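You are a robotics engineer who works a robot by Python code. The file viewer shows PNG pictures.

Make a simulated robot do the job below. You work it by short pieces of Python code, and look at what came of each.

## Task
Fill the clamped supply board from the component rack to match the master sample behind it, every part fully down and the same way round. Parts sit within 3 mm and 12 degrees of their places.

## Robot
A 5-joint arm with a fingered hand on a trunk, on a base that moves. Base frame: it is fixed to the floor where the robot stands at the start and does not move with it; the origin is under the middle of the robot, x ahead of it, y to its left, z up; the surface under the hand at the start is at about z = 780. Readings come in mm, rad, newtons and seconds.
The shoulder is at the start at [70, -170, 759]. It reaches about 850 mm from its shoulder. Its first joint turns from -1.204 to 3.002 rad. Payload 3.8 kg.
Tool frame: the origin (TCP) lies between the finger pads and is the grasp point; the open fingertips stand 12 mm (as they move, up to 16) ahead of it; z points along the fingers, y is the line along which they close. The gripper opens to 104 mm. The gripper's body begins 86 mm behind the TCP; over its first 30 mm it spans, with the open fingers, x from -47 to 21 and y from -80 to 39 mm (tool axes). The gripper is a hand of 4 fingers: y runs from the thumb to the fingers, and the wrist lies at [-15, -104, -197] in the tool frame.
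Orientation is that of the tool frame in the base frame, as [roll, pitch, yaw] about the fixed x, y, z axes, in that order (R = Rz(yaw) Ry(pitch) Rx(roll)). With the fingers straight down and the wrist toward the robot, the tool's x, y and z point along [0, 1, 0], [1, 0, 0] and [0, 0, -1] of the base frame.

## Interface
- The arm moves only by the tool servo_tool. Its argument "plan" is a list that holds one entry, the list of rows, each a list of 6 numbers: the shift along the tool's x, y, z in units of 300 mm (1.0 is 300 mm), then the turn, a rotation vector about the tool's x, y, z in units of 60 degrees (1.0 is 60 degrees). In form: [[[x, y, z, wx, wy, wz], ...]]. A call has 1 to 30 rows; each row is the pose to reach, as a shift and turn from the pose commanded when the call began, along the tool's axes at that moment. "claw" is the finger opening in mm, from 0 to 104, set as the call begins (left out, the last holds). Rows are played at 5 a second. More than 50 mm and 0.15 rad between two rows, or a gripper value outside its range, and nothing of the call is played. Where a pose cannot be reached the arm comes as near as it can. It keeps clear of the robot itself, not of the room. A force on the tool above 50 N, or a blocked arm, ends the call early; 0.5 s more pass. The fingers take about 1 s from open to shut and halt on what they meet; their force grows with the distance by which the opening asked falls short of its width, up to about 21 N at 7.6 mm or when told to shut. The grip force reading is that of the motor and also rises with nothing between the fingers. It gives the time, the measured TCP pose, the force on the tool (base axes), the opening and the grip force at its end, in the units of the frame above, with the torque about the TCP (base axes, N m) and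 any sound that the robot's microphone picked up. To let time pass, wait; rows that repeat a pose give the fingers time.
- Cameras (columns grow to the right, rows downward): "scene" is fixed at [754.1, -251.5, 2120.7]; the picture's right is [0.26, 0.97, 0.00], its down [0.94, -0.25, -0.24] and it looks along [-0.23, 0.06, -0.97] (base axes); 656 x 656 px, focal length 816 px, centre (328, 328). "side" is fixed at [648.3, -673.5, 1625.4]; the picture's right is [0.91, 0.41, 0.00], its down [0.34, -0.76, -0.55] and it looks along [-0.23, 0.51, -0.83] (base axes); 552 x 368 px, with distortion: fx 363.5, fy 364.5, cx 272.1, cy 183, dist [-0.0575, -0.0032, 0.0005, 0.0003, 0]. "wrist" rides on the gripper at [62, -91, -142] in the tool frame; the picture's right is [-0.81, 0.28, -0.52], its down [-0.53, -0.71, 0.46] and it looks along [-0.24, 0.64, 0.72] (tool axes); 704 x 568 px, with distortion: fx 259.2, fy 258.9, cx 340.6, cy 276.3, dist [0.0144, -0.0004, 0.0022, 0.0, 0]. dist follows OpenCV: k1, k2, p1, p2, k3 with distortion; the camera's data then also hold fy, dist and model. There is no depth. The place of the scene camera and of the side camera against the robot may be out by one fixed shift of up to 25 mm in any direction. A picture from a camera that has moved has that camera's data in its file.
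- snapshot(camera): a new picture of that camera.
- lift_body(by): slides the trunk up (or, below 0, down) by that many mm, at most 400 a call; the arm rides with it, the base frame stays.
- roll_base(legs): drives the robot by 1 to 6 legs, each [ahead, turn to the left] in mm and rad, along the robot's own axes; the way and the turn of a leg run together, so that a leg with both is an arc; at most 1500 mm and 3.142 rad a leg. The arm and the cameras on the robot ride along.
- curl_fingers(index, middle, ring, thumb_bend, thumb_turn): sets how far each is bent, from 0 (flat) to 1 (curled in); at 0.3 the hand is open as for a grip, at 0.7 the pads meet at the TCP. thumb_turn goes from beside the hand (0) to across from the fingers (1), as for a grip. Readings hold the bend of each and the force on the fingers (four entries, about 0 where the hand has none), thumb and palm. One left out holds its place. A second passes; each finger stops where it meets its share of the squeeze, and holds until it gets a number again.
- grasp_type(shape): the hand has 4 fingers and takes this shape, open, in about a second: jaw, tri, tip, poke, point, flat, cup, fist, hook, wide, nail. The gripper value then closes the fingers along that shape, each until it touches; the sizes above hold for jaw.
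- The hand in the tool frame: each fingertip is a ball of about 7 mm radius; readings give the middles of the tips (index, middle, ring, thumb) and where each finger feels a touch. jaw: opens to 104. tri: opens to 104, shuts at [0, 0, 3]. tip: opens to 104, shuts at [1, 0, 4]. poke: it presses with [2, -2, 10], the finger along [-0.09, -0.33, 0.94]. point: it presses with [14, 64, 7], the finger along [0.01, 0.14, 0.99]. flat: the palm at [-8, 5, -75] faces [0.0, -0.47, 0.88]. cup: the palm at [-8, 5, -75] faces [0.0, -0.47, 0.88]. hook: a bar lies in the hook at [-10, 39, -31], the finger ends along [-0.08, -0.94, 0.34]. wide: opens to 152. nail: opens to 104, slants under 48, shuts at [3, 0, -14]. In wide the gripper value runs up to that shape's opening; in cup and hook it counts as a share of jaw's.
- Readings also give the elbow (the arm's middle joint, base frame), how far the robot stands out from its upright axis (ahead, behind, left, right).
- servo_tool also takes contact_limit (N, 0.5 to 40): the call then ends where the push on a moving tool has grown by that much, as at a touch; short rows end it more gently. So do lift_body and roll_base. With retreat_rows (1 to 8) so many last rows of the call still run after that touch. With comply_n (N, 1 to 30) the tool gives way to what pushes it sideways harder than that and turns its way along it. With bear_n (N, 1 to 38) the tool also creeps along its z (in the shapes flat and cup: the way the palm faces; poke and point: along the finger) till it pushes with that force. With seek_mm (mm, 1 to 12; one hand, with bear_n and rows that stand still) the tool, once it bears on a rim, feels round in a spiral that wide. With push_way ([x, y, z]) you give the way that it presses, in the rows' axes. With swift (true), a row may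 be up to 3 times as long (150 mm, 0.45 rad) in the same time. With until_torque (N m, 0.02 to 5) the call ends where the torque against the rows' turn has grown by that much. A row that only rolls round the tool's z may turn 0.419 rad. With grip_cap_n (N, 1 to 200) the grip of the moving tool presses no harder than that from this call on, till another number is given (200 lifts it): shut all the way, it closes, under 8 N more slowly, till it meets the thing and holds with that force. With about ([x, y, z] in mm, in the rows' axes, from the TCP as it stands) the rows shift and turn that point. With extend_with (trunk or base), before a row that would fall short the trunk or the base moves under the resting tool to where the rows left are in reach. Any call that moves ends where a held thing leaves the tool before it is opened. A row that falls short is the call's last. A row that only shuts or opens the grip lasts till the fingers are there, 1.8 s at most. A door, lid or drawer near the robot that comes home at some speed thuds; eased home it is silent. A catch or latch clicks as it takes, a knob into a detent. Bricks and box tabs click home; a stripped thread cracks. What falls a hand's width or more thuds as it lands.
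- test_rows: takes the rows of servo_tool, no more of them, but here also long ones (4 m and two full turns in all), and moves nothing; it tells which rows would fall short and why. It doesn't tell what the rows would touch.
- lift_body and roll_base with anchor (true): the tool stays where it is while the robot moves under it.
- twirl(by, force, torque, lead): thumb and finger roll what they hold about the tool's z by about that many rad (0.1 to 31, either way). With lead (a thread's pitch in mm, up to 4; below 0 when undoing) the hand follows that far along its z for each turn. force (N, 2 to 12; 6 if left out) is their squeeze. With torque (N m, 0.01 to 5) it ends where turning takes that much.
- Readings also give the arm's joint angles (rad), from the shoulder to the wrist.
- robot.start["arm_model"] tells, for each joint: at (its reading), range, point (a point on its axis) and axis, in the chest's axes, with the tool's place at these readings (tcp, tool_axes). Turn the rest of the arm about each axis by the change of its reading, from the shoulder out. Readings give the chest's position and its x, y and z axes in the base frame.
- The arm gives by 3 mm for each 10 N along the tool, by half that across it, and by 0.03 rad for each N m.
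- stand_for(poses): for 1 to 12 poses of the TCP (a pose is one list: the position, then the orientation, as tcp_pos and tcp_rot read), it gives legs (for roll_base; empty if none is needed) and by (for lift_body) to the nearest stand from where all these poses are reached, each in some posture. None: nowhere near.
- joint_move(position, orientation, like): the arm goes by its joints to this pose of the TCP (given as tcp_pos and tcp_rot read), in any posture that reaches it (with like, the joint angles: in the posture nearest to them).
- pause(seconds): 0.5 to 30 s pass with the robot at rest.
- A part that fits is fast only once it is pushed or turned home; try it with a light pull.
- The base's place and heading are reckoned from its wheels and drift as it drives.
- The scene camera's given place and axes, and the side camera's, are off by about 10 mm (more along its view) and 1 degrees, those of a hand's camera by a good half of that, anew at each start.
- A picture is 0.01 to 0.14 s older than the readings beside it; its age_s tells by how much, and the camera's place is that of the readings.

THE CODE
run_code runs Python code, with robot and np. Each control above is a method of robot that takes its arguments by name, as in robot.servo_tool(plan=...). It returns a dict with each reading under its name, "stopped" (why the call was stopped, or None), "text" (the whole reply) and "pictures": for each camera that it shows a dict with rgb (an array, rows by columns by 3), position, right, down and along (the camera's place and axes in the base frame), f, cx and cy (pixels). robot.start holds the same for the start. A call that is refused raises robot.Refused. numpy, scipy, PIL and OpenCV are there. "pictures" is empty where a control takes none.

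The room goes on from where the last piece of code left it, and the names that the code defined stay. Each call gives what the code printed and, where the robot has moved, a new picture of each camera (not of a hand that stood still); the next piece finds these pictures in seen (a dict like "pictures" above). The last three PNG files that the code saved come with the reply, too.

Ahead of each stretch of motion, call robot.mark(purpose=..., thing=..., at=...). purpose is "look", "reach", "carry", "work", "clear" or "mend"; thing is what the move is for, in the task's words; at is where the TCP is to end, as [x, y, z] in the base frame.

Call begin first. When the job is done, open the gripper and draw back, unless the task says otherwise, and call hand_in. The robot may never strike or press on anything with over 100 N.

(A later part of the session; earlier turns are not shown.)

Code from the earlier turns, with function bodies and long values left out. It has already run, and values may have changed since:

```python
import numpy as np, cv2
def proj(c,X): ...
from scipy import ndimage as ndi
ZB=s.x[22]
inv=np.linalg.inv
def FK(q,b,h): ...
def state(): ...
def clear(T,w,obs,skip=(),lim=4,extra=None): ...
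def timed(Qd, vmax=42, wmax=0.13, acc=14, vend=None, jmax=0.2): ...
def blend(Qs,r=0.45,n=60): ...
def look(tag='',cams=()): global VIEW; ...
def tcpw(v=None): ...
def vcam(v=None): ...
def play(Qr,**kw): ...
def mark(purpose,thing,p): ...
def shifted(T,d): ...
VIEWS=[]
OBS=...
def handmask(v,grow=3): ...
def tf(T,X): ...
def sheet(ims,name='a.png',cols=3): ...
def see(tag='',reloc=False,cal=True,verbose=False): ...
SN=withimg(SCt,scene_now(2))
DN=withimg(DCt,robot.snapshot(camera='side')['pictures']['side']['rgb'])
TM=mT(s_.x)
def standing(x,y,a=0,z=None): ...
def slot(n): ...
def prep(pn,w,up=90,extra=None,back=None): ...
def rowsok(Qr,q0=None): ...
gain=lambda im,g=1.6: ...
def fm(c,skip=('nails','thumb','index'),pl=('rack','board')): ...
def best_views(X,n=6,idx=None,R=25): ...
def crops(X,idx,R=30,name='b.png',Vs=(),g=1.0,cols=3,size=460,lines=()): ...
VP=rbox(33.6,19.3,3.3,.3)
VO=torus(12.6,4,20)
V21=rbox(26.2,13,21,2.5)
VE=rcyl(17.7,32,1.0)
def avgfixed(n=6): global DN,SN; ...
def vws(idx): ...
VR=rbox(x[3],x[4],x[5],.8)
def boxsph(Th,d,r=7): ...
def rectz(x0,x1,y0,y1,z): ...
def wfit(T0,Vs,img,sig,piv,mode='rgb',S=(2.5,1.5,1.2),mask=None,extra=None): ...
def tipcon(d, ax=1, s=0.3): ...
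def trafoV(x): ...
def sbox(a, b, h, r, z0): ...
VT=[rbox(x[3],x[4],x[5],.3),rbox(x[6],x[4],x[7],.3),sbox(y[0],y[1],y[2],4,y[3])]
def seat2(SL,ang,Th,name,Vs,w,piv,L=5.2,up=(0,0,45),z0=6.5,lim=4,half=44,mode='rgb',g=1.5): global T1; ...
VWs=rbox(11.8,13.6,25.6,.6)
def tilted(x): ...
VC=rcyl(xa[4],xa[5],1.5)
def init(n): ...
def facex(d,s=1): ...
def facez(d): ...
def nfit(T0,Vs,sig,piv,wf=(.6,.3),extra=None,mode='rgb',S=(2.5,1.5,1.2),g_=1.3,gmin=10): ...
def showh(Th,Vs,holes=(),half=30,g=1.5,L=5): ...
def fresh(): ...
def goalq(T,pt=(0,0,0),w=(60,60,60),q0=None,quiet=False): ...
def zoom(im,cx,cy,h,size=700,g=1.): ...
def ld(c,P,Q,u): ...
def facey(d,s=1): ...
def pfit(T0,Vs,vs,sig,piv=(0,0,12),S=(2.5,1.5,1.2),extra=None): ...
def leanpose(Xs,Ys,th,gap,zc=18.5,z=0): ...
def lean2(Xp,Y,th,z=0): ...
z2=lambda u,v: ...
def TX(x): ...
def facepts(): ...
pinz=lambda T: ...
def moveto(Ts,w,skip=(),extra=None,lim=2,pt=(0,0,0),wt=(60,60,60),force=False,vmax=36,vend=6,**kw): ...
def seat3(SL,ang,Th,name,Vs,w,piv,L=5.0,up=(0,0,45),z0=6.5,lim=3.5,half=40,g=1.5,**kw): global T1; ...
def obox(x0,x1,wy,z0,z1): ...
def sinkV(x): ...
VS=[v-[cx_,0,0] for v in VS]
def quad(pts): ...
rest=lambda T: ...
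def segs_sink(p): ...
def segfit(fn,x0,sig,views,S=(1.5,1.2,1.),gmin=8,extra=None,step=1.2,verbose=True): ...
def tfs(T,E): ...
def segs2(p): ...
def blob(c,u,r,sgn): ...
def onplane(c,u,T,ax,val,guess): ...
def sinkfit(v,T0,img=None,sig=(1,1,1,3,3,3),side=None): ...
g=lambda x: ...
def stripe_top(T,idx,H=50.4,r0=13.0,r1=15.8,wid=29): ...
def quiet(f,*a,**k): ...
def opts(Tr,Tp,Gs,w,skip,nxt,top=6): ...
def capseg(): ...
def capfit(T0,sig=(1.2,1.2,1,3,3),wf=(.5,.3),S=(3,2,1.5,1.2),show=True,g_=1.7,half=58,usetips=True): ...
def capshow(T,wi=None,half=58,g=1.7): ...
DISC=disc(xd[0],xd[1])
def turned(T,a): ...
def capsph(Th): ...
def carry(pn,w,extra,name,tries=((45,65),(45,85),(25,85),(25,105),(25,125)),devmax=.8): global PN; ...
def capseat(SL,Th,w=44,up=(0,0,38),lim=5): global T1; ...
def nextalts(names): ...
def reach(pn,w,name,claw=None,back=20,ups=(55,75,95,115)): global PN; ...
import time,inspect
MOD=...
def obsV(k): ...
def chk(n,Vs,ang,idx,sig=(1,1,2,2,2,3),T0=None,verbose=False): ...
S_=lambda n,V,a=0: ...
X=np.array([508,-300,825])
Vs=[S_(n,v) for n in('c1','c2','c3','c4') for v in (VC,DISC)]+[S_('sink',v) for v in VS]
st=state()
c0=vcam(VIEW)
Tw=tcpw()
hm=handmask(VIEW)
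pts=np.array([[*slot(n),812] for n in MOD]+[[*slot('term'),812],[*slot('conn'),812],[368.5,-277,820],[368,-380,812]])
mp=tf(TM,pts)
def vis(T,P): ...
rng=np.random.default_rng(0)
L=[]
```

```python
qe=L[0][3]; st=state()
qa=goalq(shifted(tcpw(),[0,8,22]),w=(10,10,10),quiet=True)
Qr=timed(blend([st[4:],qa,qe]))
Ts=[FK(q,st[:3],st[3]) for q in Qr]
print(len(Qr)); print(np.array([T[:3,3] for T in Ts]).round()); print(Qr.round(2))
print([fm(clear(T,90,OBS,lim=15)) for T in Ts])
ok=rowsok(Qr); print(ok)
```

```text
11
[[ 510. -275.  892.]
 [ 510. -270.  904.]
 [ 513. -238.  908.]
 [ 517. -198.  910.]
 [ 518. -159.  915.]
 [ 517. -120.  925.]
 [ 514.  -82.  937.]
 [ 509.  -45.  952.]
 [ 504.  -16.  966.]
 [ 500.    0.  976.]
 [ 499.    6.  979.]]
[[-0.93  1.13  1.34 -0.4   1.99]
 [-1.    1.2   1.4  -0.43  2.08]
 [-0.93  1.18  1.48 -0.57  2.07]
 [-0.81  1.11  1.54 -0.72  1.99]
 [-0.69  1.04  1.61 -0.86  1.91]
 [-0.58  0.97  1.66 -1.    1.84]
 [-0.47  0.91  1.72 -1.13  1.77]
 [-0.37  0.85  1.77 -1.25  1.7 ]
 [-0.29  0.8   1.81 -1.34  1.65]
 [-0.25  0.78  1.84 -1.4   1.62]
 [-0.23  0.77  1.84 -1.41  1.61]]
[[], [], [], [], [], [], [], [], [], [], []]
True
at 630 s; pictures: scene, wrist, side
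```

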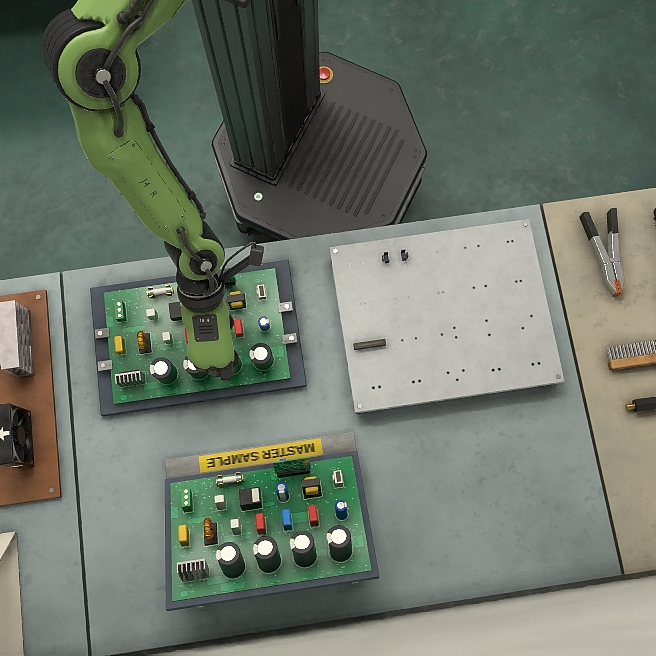

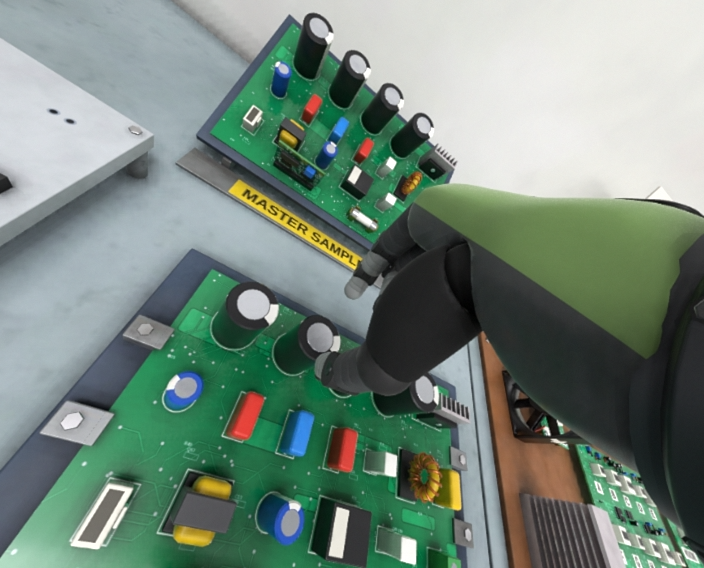

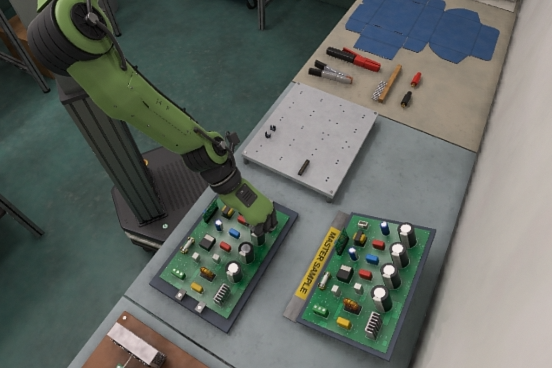

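```python
def pair(names,R=22,nv=3,size=330,g=1.3,name='a.png',start=150,zs=14):
    ims=[]
    for n in names:
        X=np.array([*({'card':(368.5,-277.4),'fuse':(366,-383)}.get(n) or slot(n)),ZB+zs]); Xm=tf(TM,X)[0]
        for XX,idx,lab in ((X,range(start,len(VIEWS)),'board'),(Xm,range(0,len(VIEWS)),'master')):
            ii=best_views(XX,n=nv,idx=list(idx),R=R)
            for i in ii+[None]*(nv-len(ii)):
                if i is None: ims.append(np.zeros((size,size,3),np.uint8)); continue
                c=vcam(VIEWS[i]); Rm=np.eye(3) if lab=='board' else TM[:3,:3]
                d=XX-c['position']; D=np.linalg.norm(d); d/=D
                up=Rm[:,0]*.7+Rm[:,2]*.7; r=np.cross(d,up); r/=np.linalg.norm(r); dn=np.cross(d,r)
                a=np.linspace(-R,R,size); P=XX+a[None,:,None]*r+a[:,None,None]*dn; u=proj(c,P.reshape(-1,3)).reshape(size,size,2).astype(np.float32)
                im=cv2.remap(gain(c['rgb'],g).astype(np.uint8),u[...,0],u[...,1],cv2.INTER_CUBIC)
                f=lambda p:(int(size/2+(p@r)*size/2/R),int(size/2+(p@dn)*size/2/R))
                o=np.array([35,size-35]); 
                for v,col in ((Rm[:,0],(255,0,0)),(Rm[:,1],(255,255,0))): cv2.arrowedLine(im,tuple(o),tuple((o+28*np.array([v@r,v@dn])).astype(int)),col,2)
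                cv2.putText(im,f'{n} {lab} {i}',(4,16),0,.5,(255,255,255),1); ims.append(im)
    sheet(ims,name,2*nv)
pair(['term','conn','whA','whB'],R=24,size=300,start=172,name='a.png',g=1.0)
pair(['relay','el1','el2','trafo'],R=28,size=300,start=172,name='b.png')
pair(['card','fuse','sink','choke'],R=36,size=300,start=185,name='c.png',g=1.5)
```

```text
at 630 s; pictures: a.png, b.png, c.png
```

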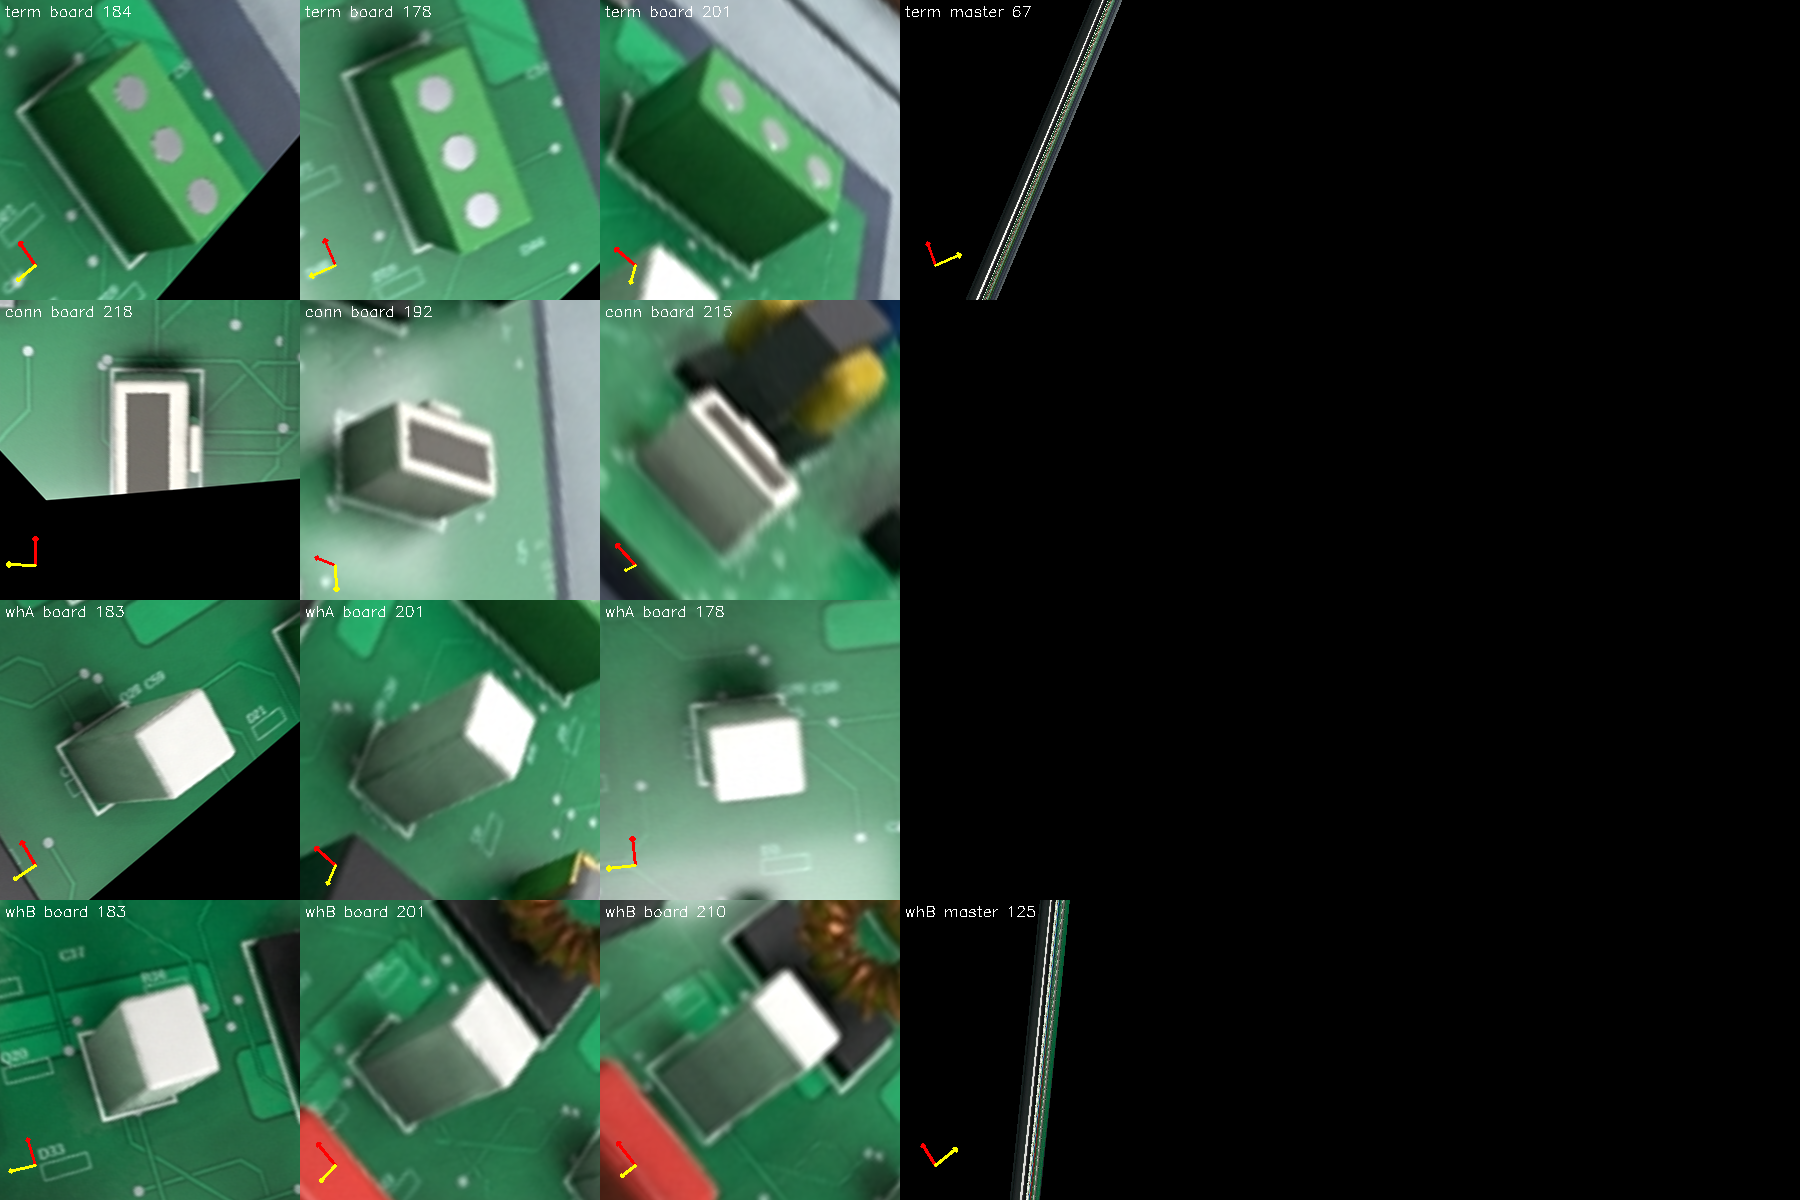

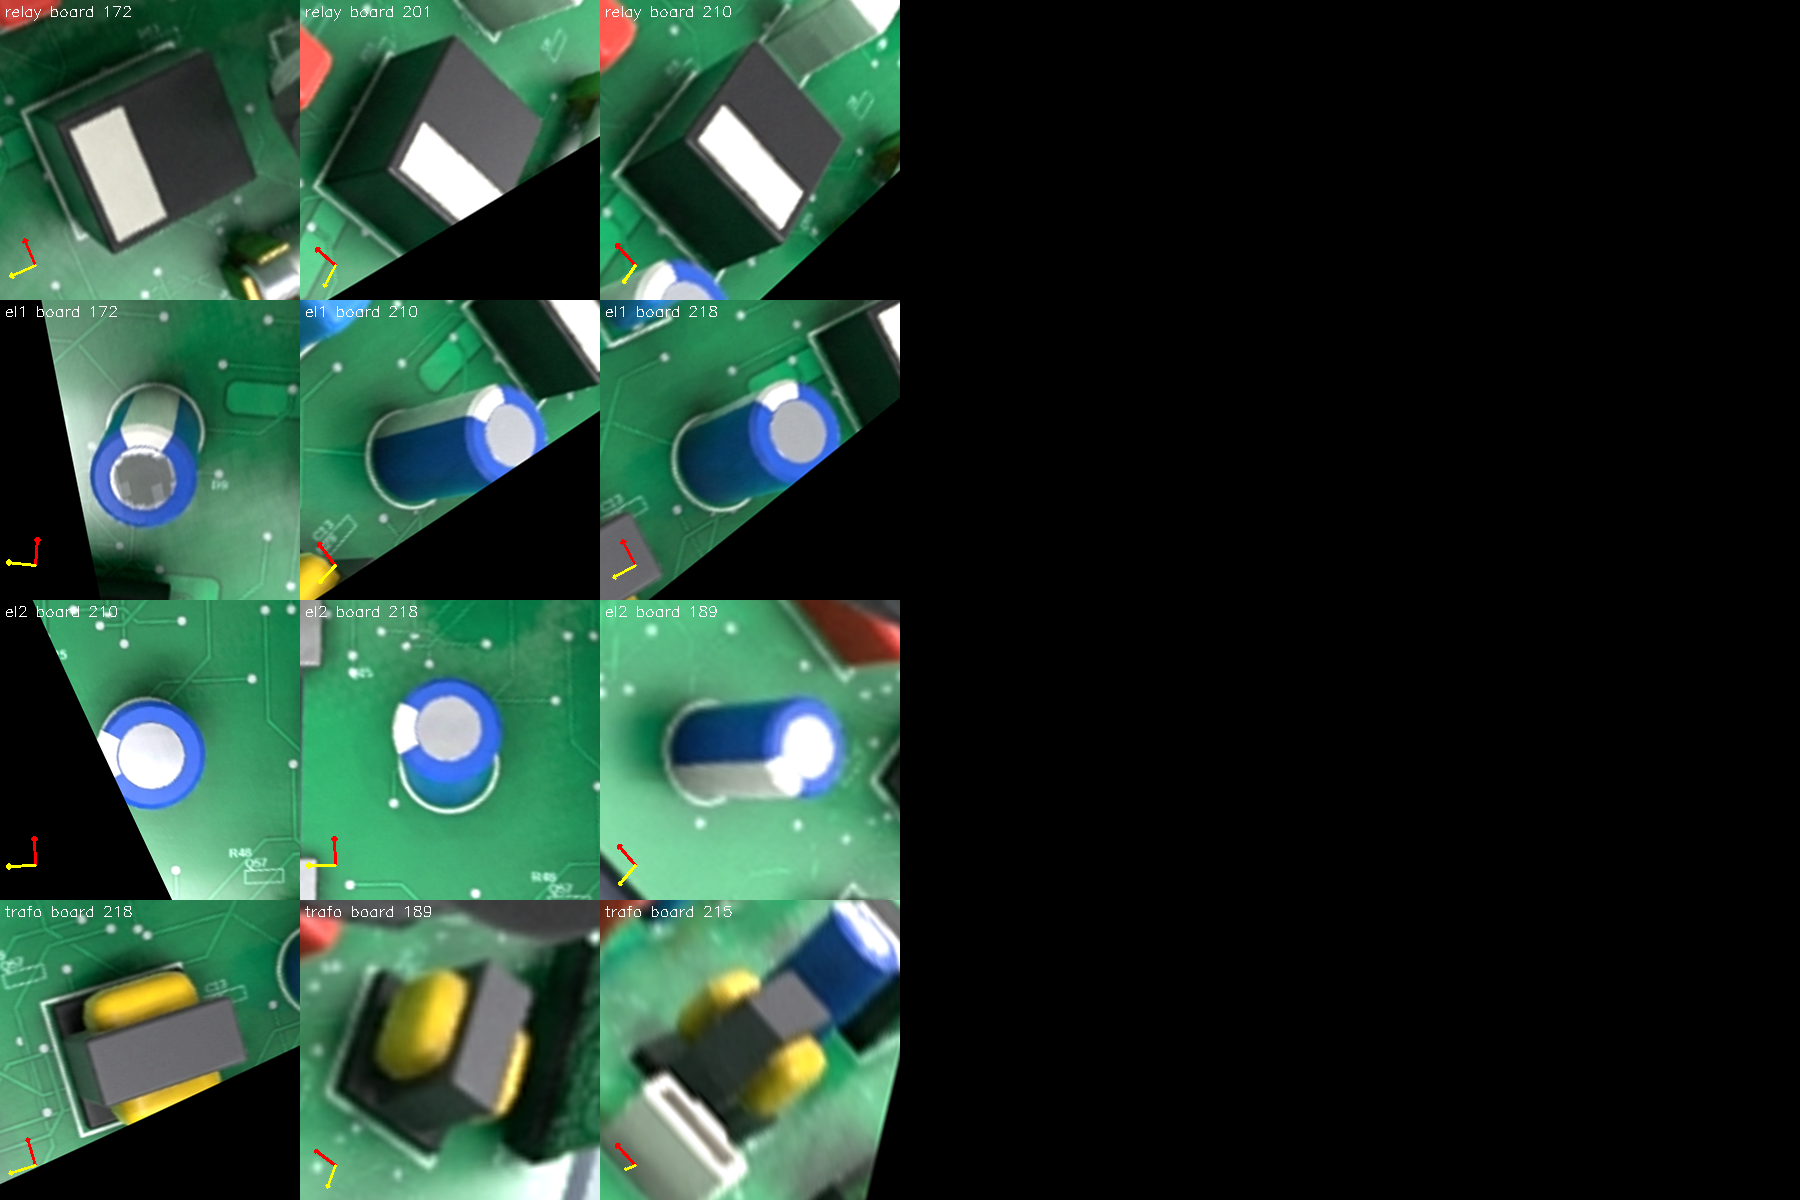

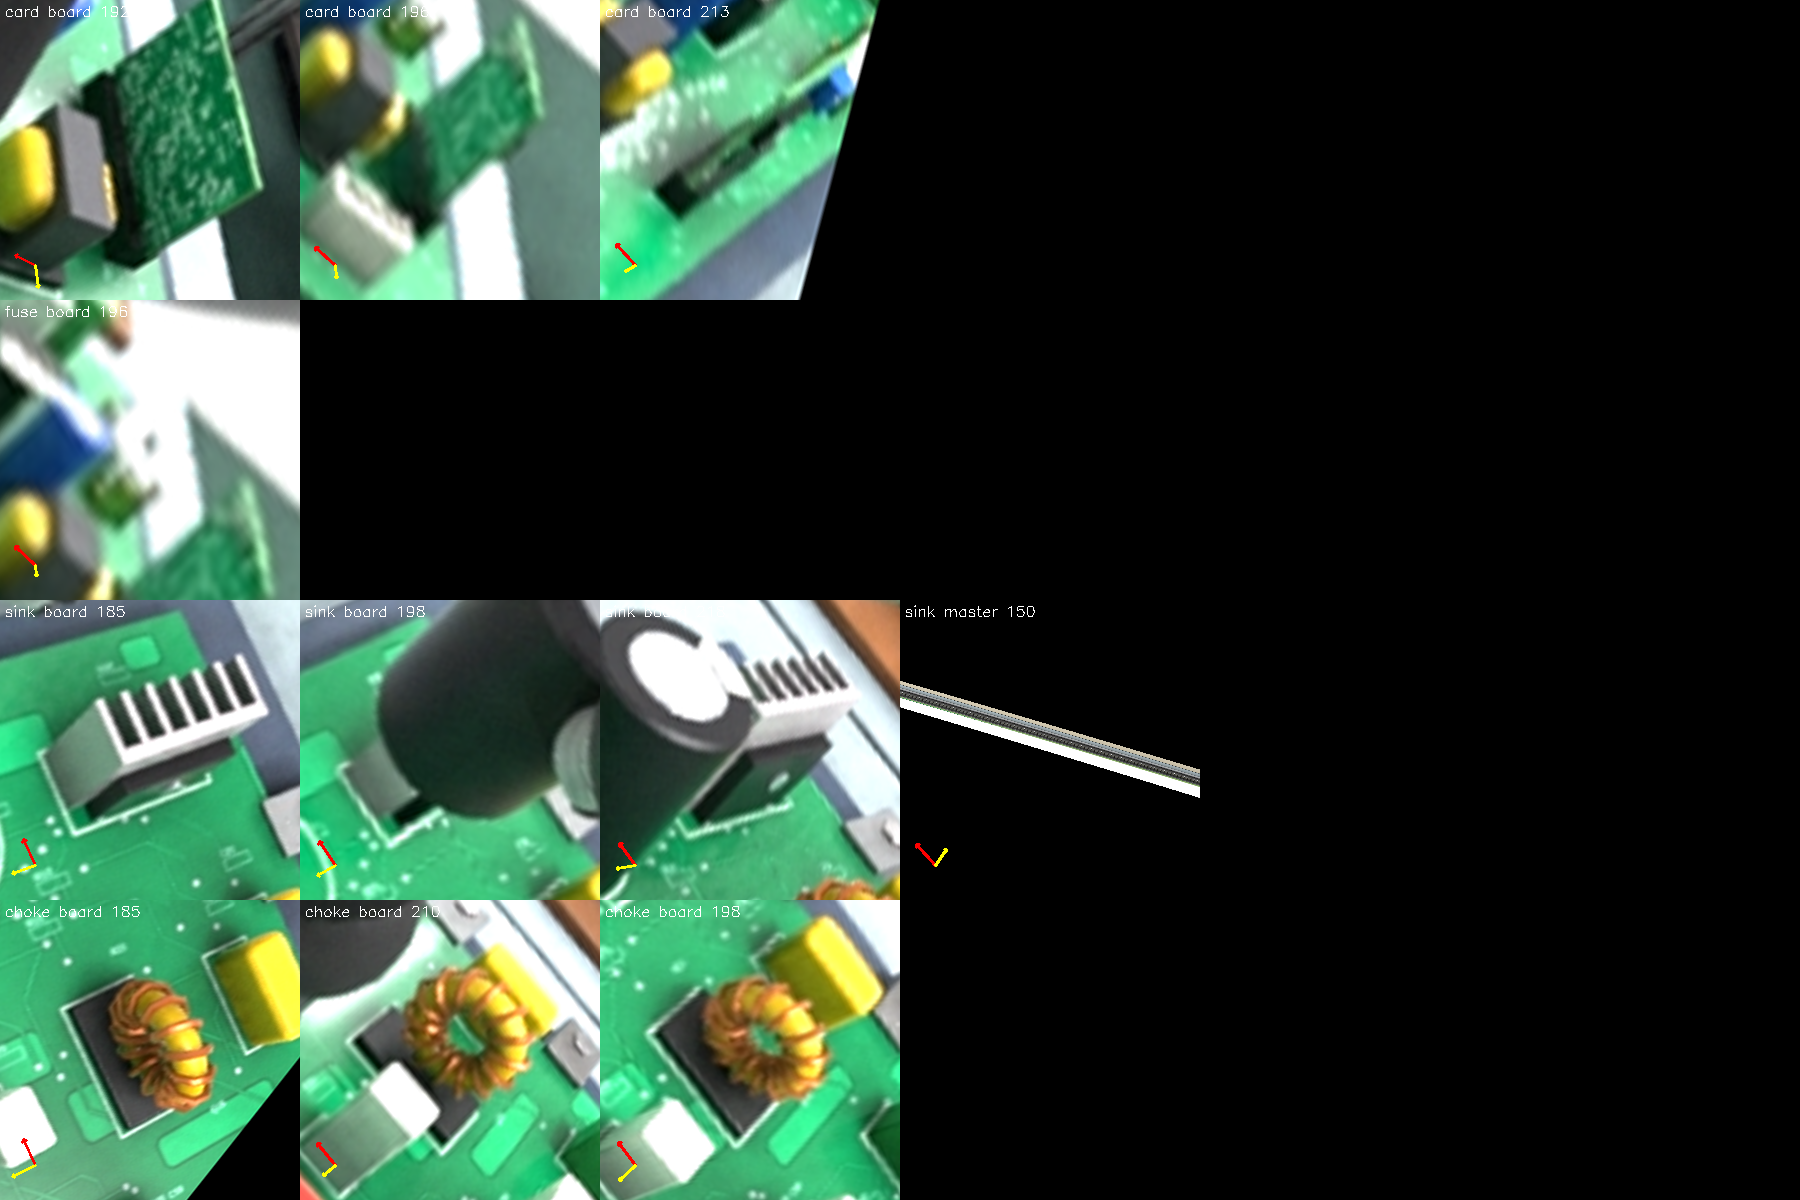

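```python
src_='''
def pair(names,R=22,nv=3,size=330,g=1.3,name='a.png',start=150,zs=14,nb=2):
    ims=[]
    for n in names:
        X=np.array([*({'card':(368.5,-277.4),'fuse':OBS['fuseB'][1][:2,3]}[n] if n in('card','fuse') else slot(n)),ZB+zs]); Xm=tf(TM,X-[0,0,ZB])[0]
        for XX,idx,lab,k in ((X,range(start,len(VIEWS)),'board',nb),(Xm,range(0,len(VIEWS)),'master',2*nv-nb)):
            ii=best_views(XX,n=k,idx=list(idx),R=R)
            for i in ii+[None]*(k-len(ii)):
                if i is None: ims.append(np.zeros((size,size,3),np.uint8)); continue
                c=vcam(VIEWS[i]); Rm=np.eye(3) if lab=='board' else TM[:3,:3]
                d=XX-c['position']; D=np.linalg.norm(d); d/=D
                up=Rm[:,0]*.7+Rm[:,2]*.7; r=np.cross(d,up); r/=np.linalg.norm(r); dn=np.cross(d,r)
                a=np.linspace(-R,R,size); P=XX+a[None,:,None]*r+a[:,None,None]*dn; u=proj(c,P.reshape(-1,3)).reshape(size,size,2).astype(np.float32)
                im=cv2.remap(gain(c['rgb'],g).astype(np.uint8),u[...,0],u[...,1],cv2.INTER_CUBIC)
                o=np.array([35,size-35])
                for v,col in ((Rm[:,0],(255,0,0)),(Rm[:,1],(255,255,0))): cv2.arrowedLine(im,tuple(o),tuple((o+28*np.array([v@r,v@dn])).astype(int)),col,2)
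                cv2.putText(im,f'{n} {lab} {i}',(4,16),0,.5,(255,255,255),1); ims.append(im)
    sheet(ims,name,2*nv)
'''
exec(src_)
pair(['term','conn','whA','whB'],R=24,size=300,start=172,name='a.png',g=1.0)
pair(['relay','el1','el2','trafo'],R=28,size=300,start=172,name='b.png')
pair(['card','fuse','sink','choke'],R=36,size=300,start=160,name='c.png',g=1.5)
```

```text
at 630 s; pictures: a.png, b.png, c.png
```

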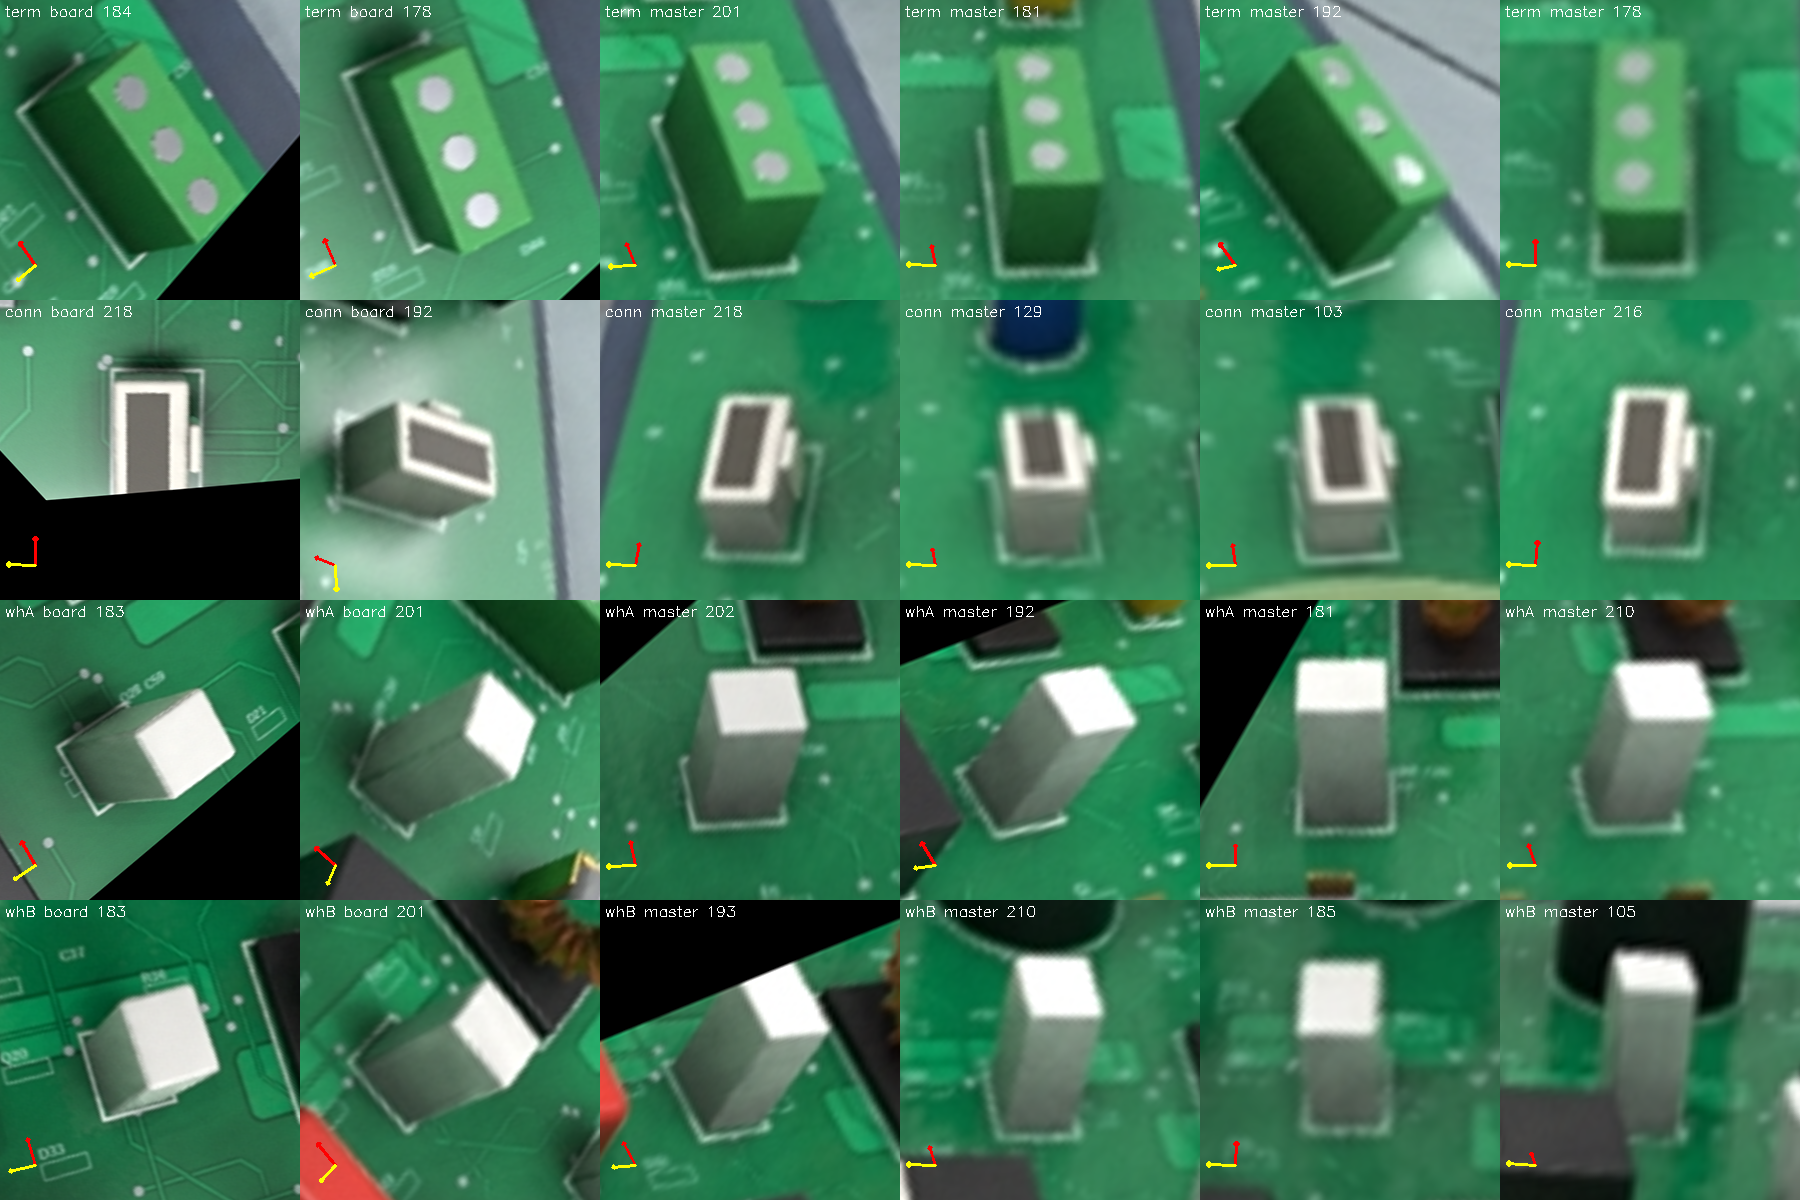

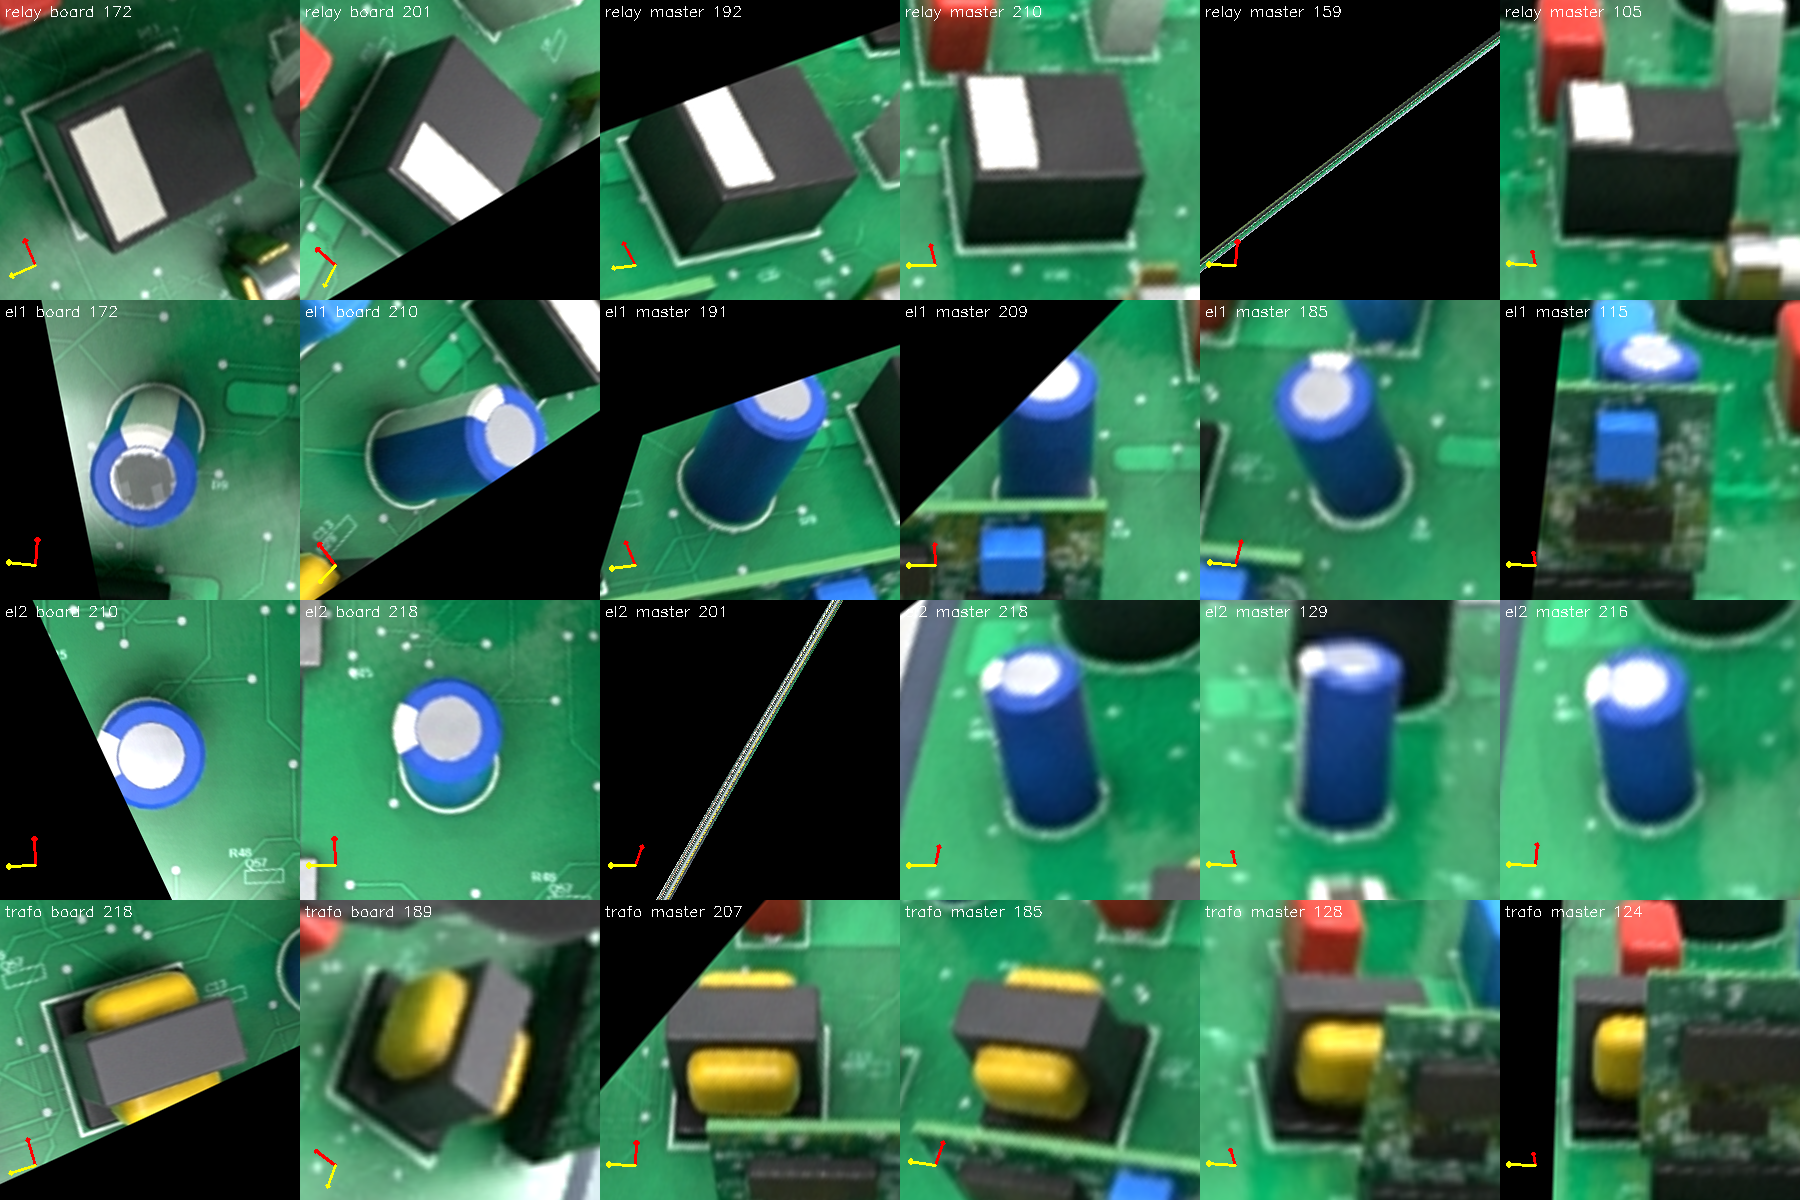

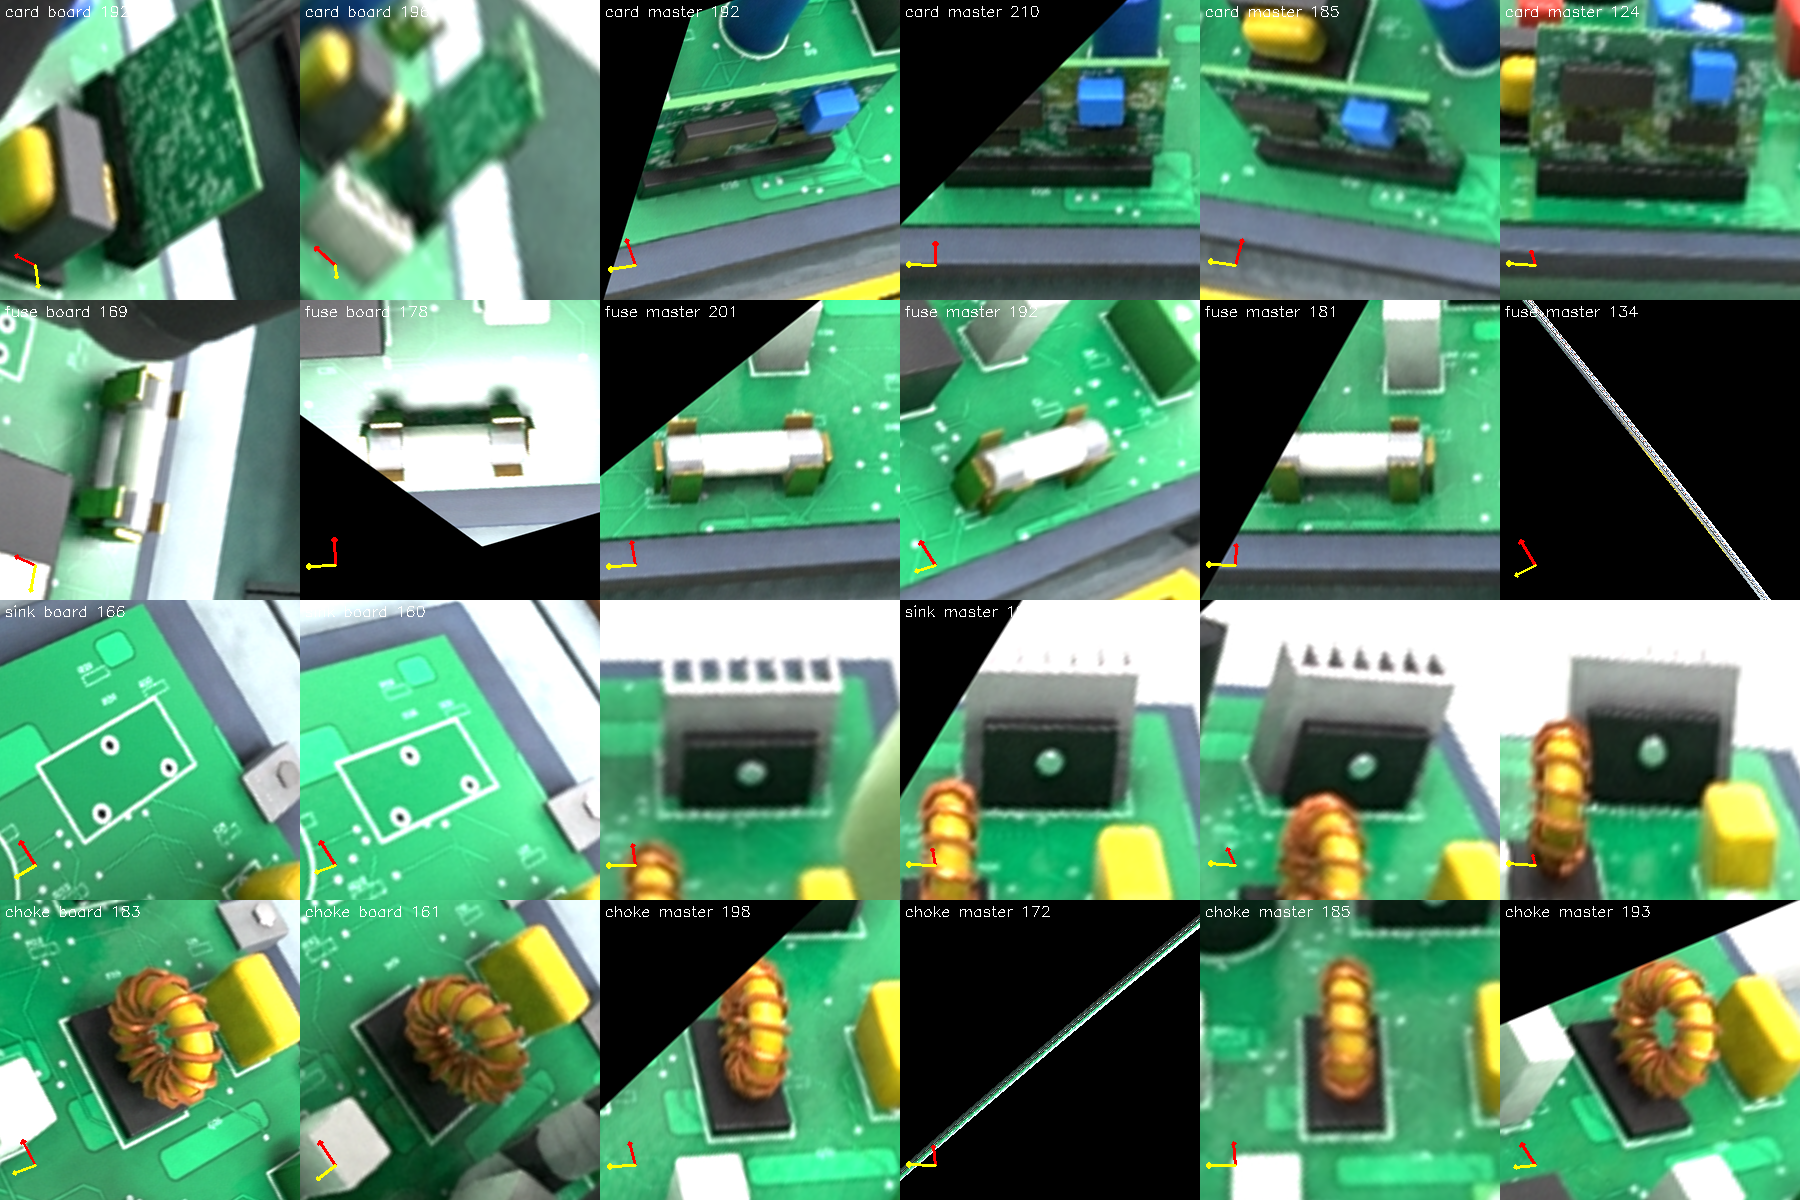

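```python
mark('clear','supply board',Ts[-1][:3,3])
play(Qr,claw=90)
see('clear')
avgfixed()
S_now,D_now=SN,DN
ims=[zoom(SN['rgb'],197,340,120,size=900,g=1.1),zoom(SN['rgb'],273,532,120,size=900,g=1.1)]
sheet(ims,'a.png',2)
ims=[zoom(DN['rgb'],225,256,85,size=900,g=1.2),zoom(DN['rgb'],365,285,85,size=900,g=1.2)]
sheet(ims,'b.png',2)
```

```text
t=632.9 stop=None tcp [497.7   6.5 978.1] F [0.1, -0.2, 0.5] w 91.2 g 0.2 h 1438.4 q [-0.23  0.77  1.85 -1.42  1.61] [('stops so far', '1, the hardest at 52 N')]
view 220 23 holes; tcp [498.93   7.28 978.41]
at 633 s; pictures: scene, wrist, side, a.png, b.png
```

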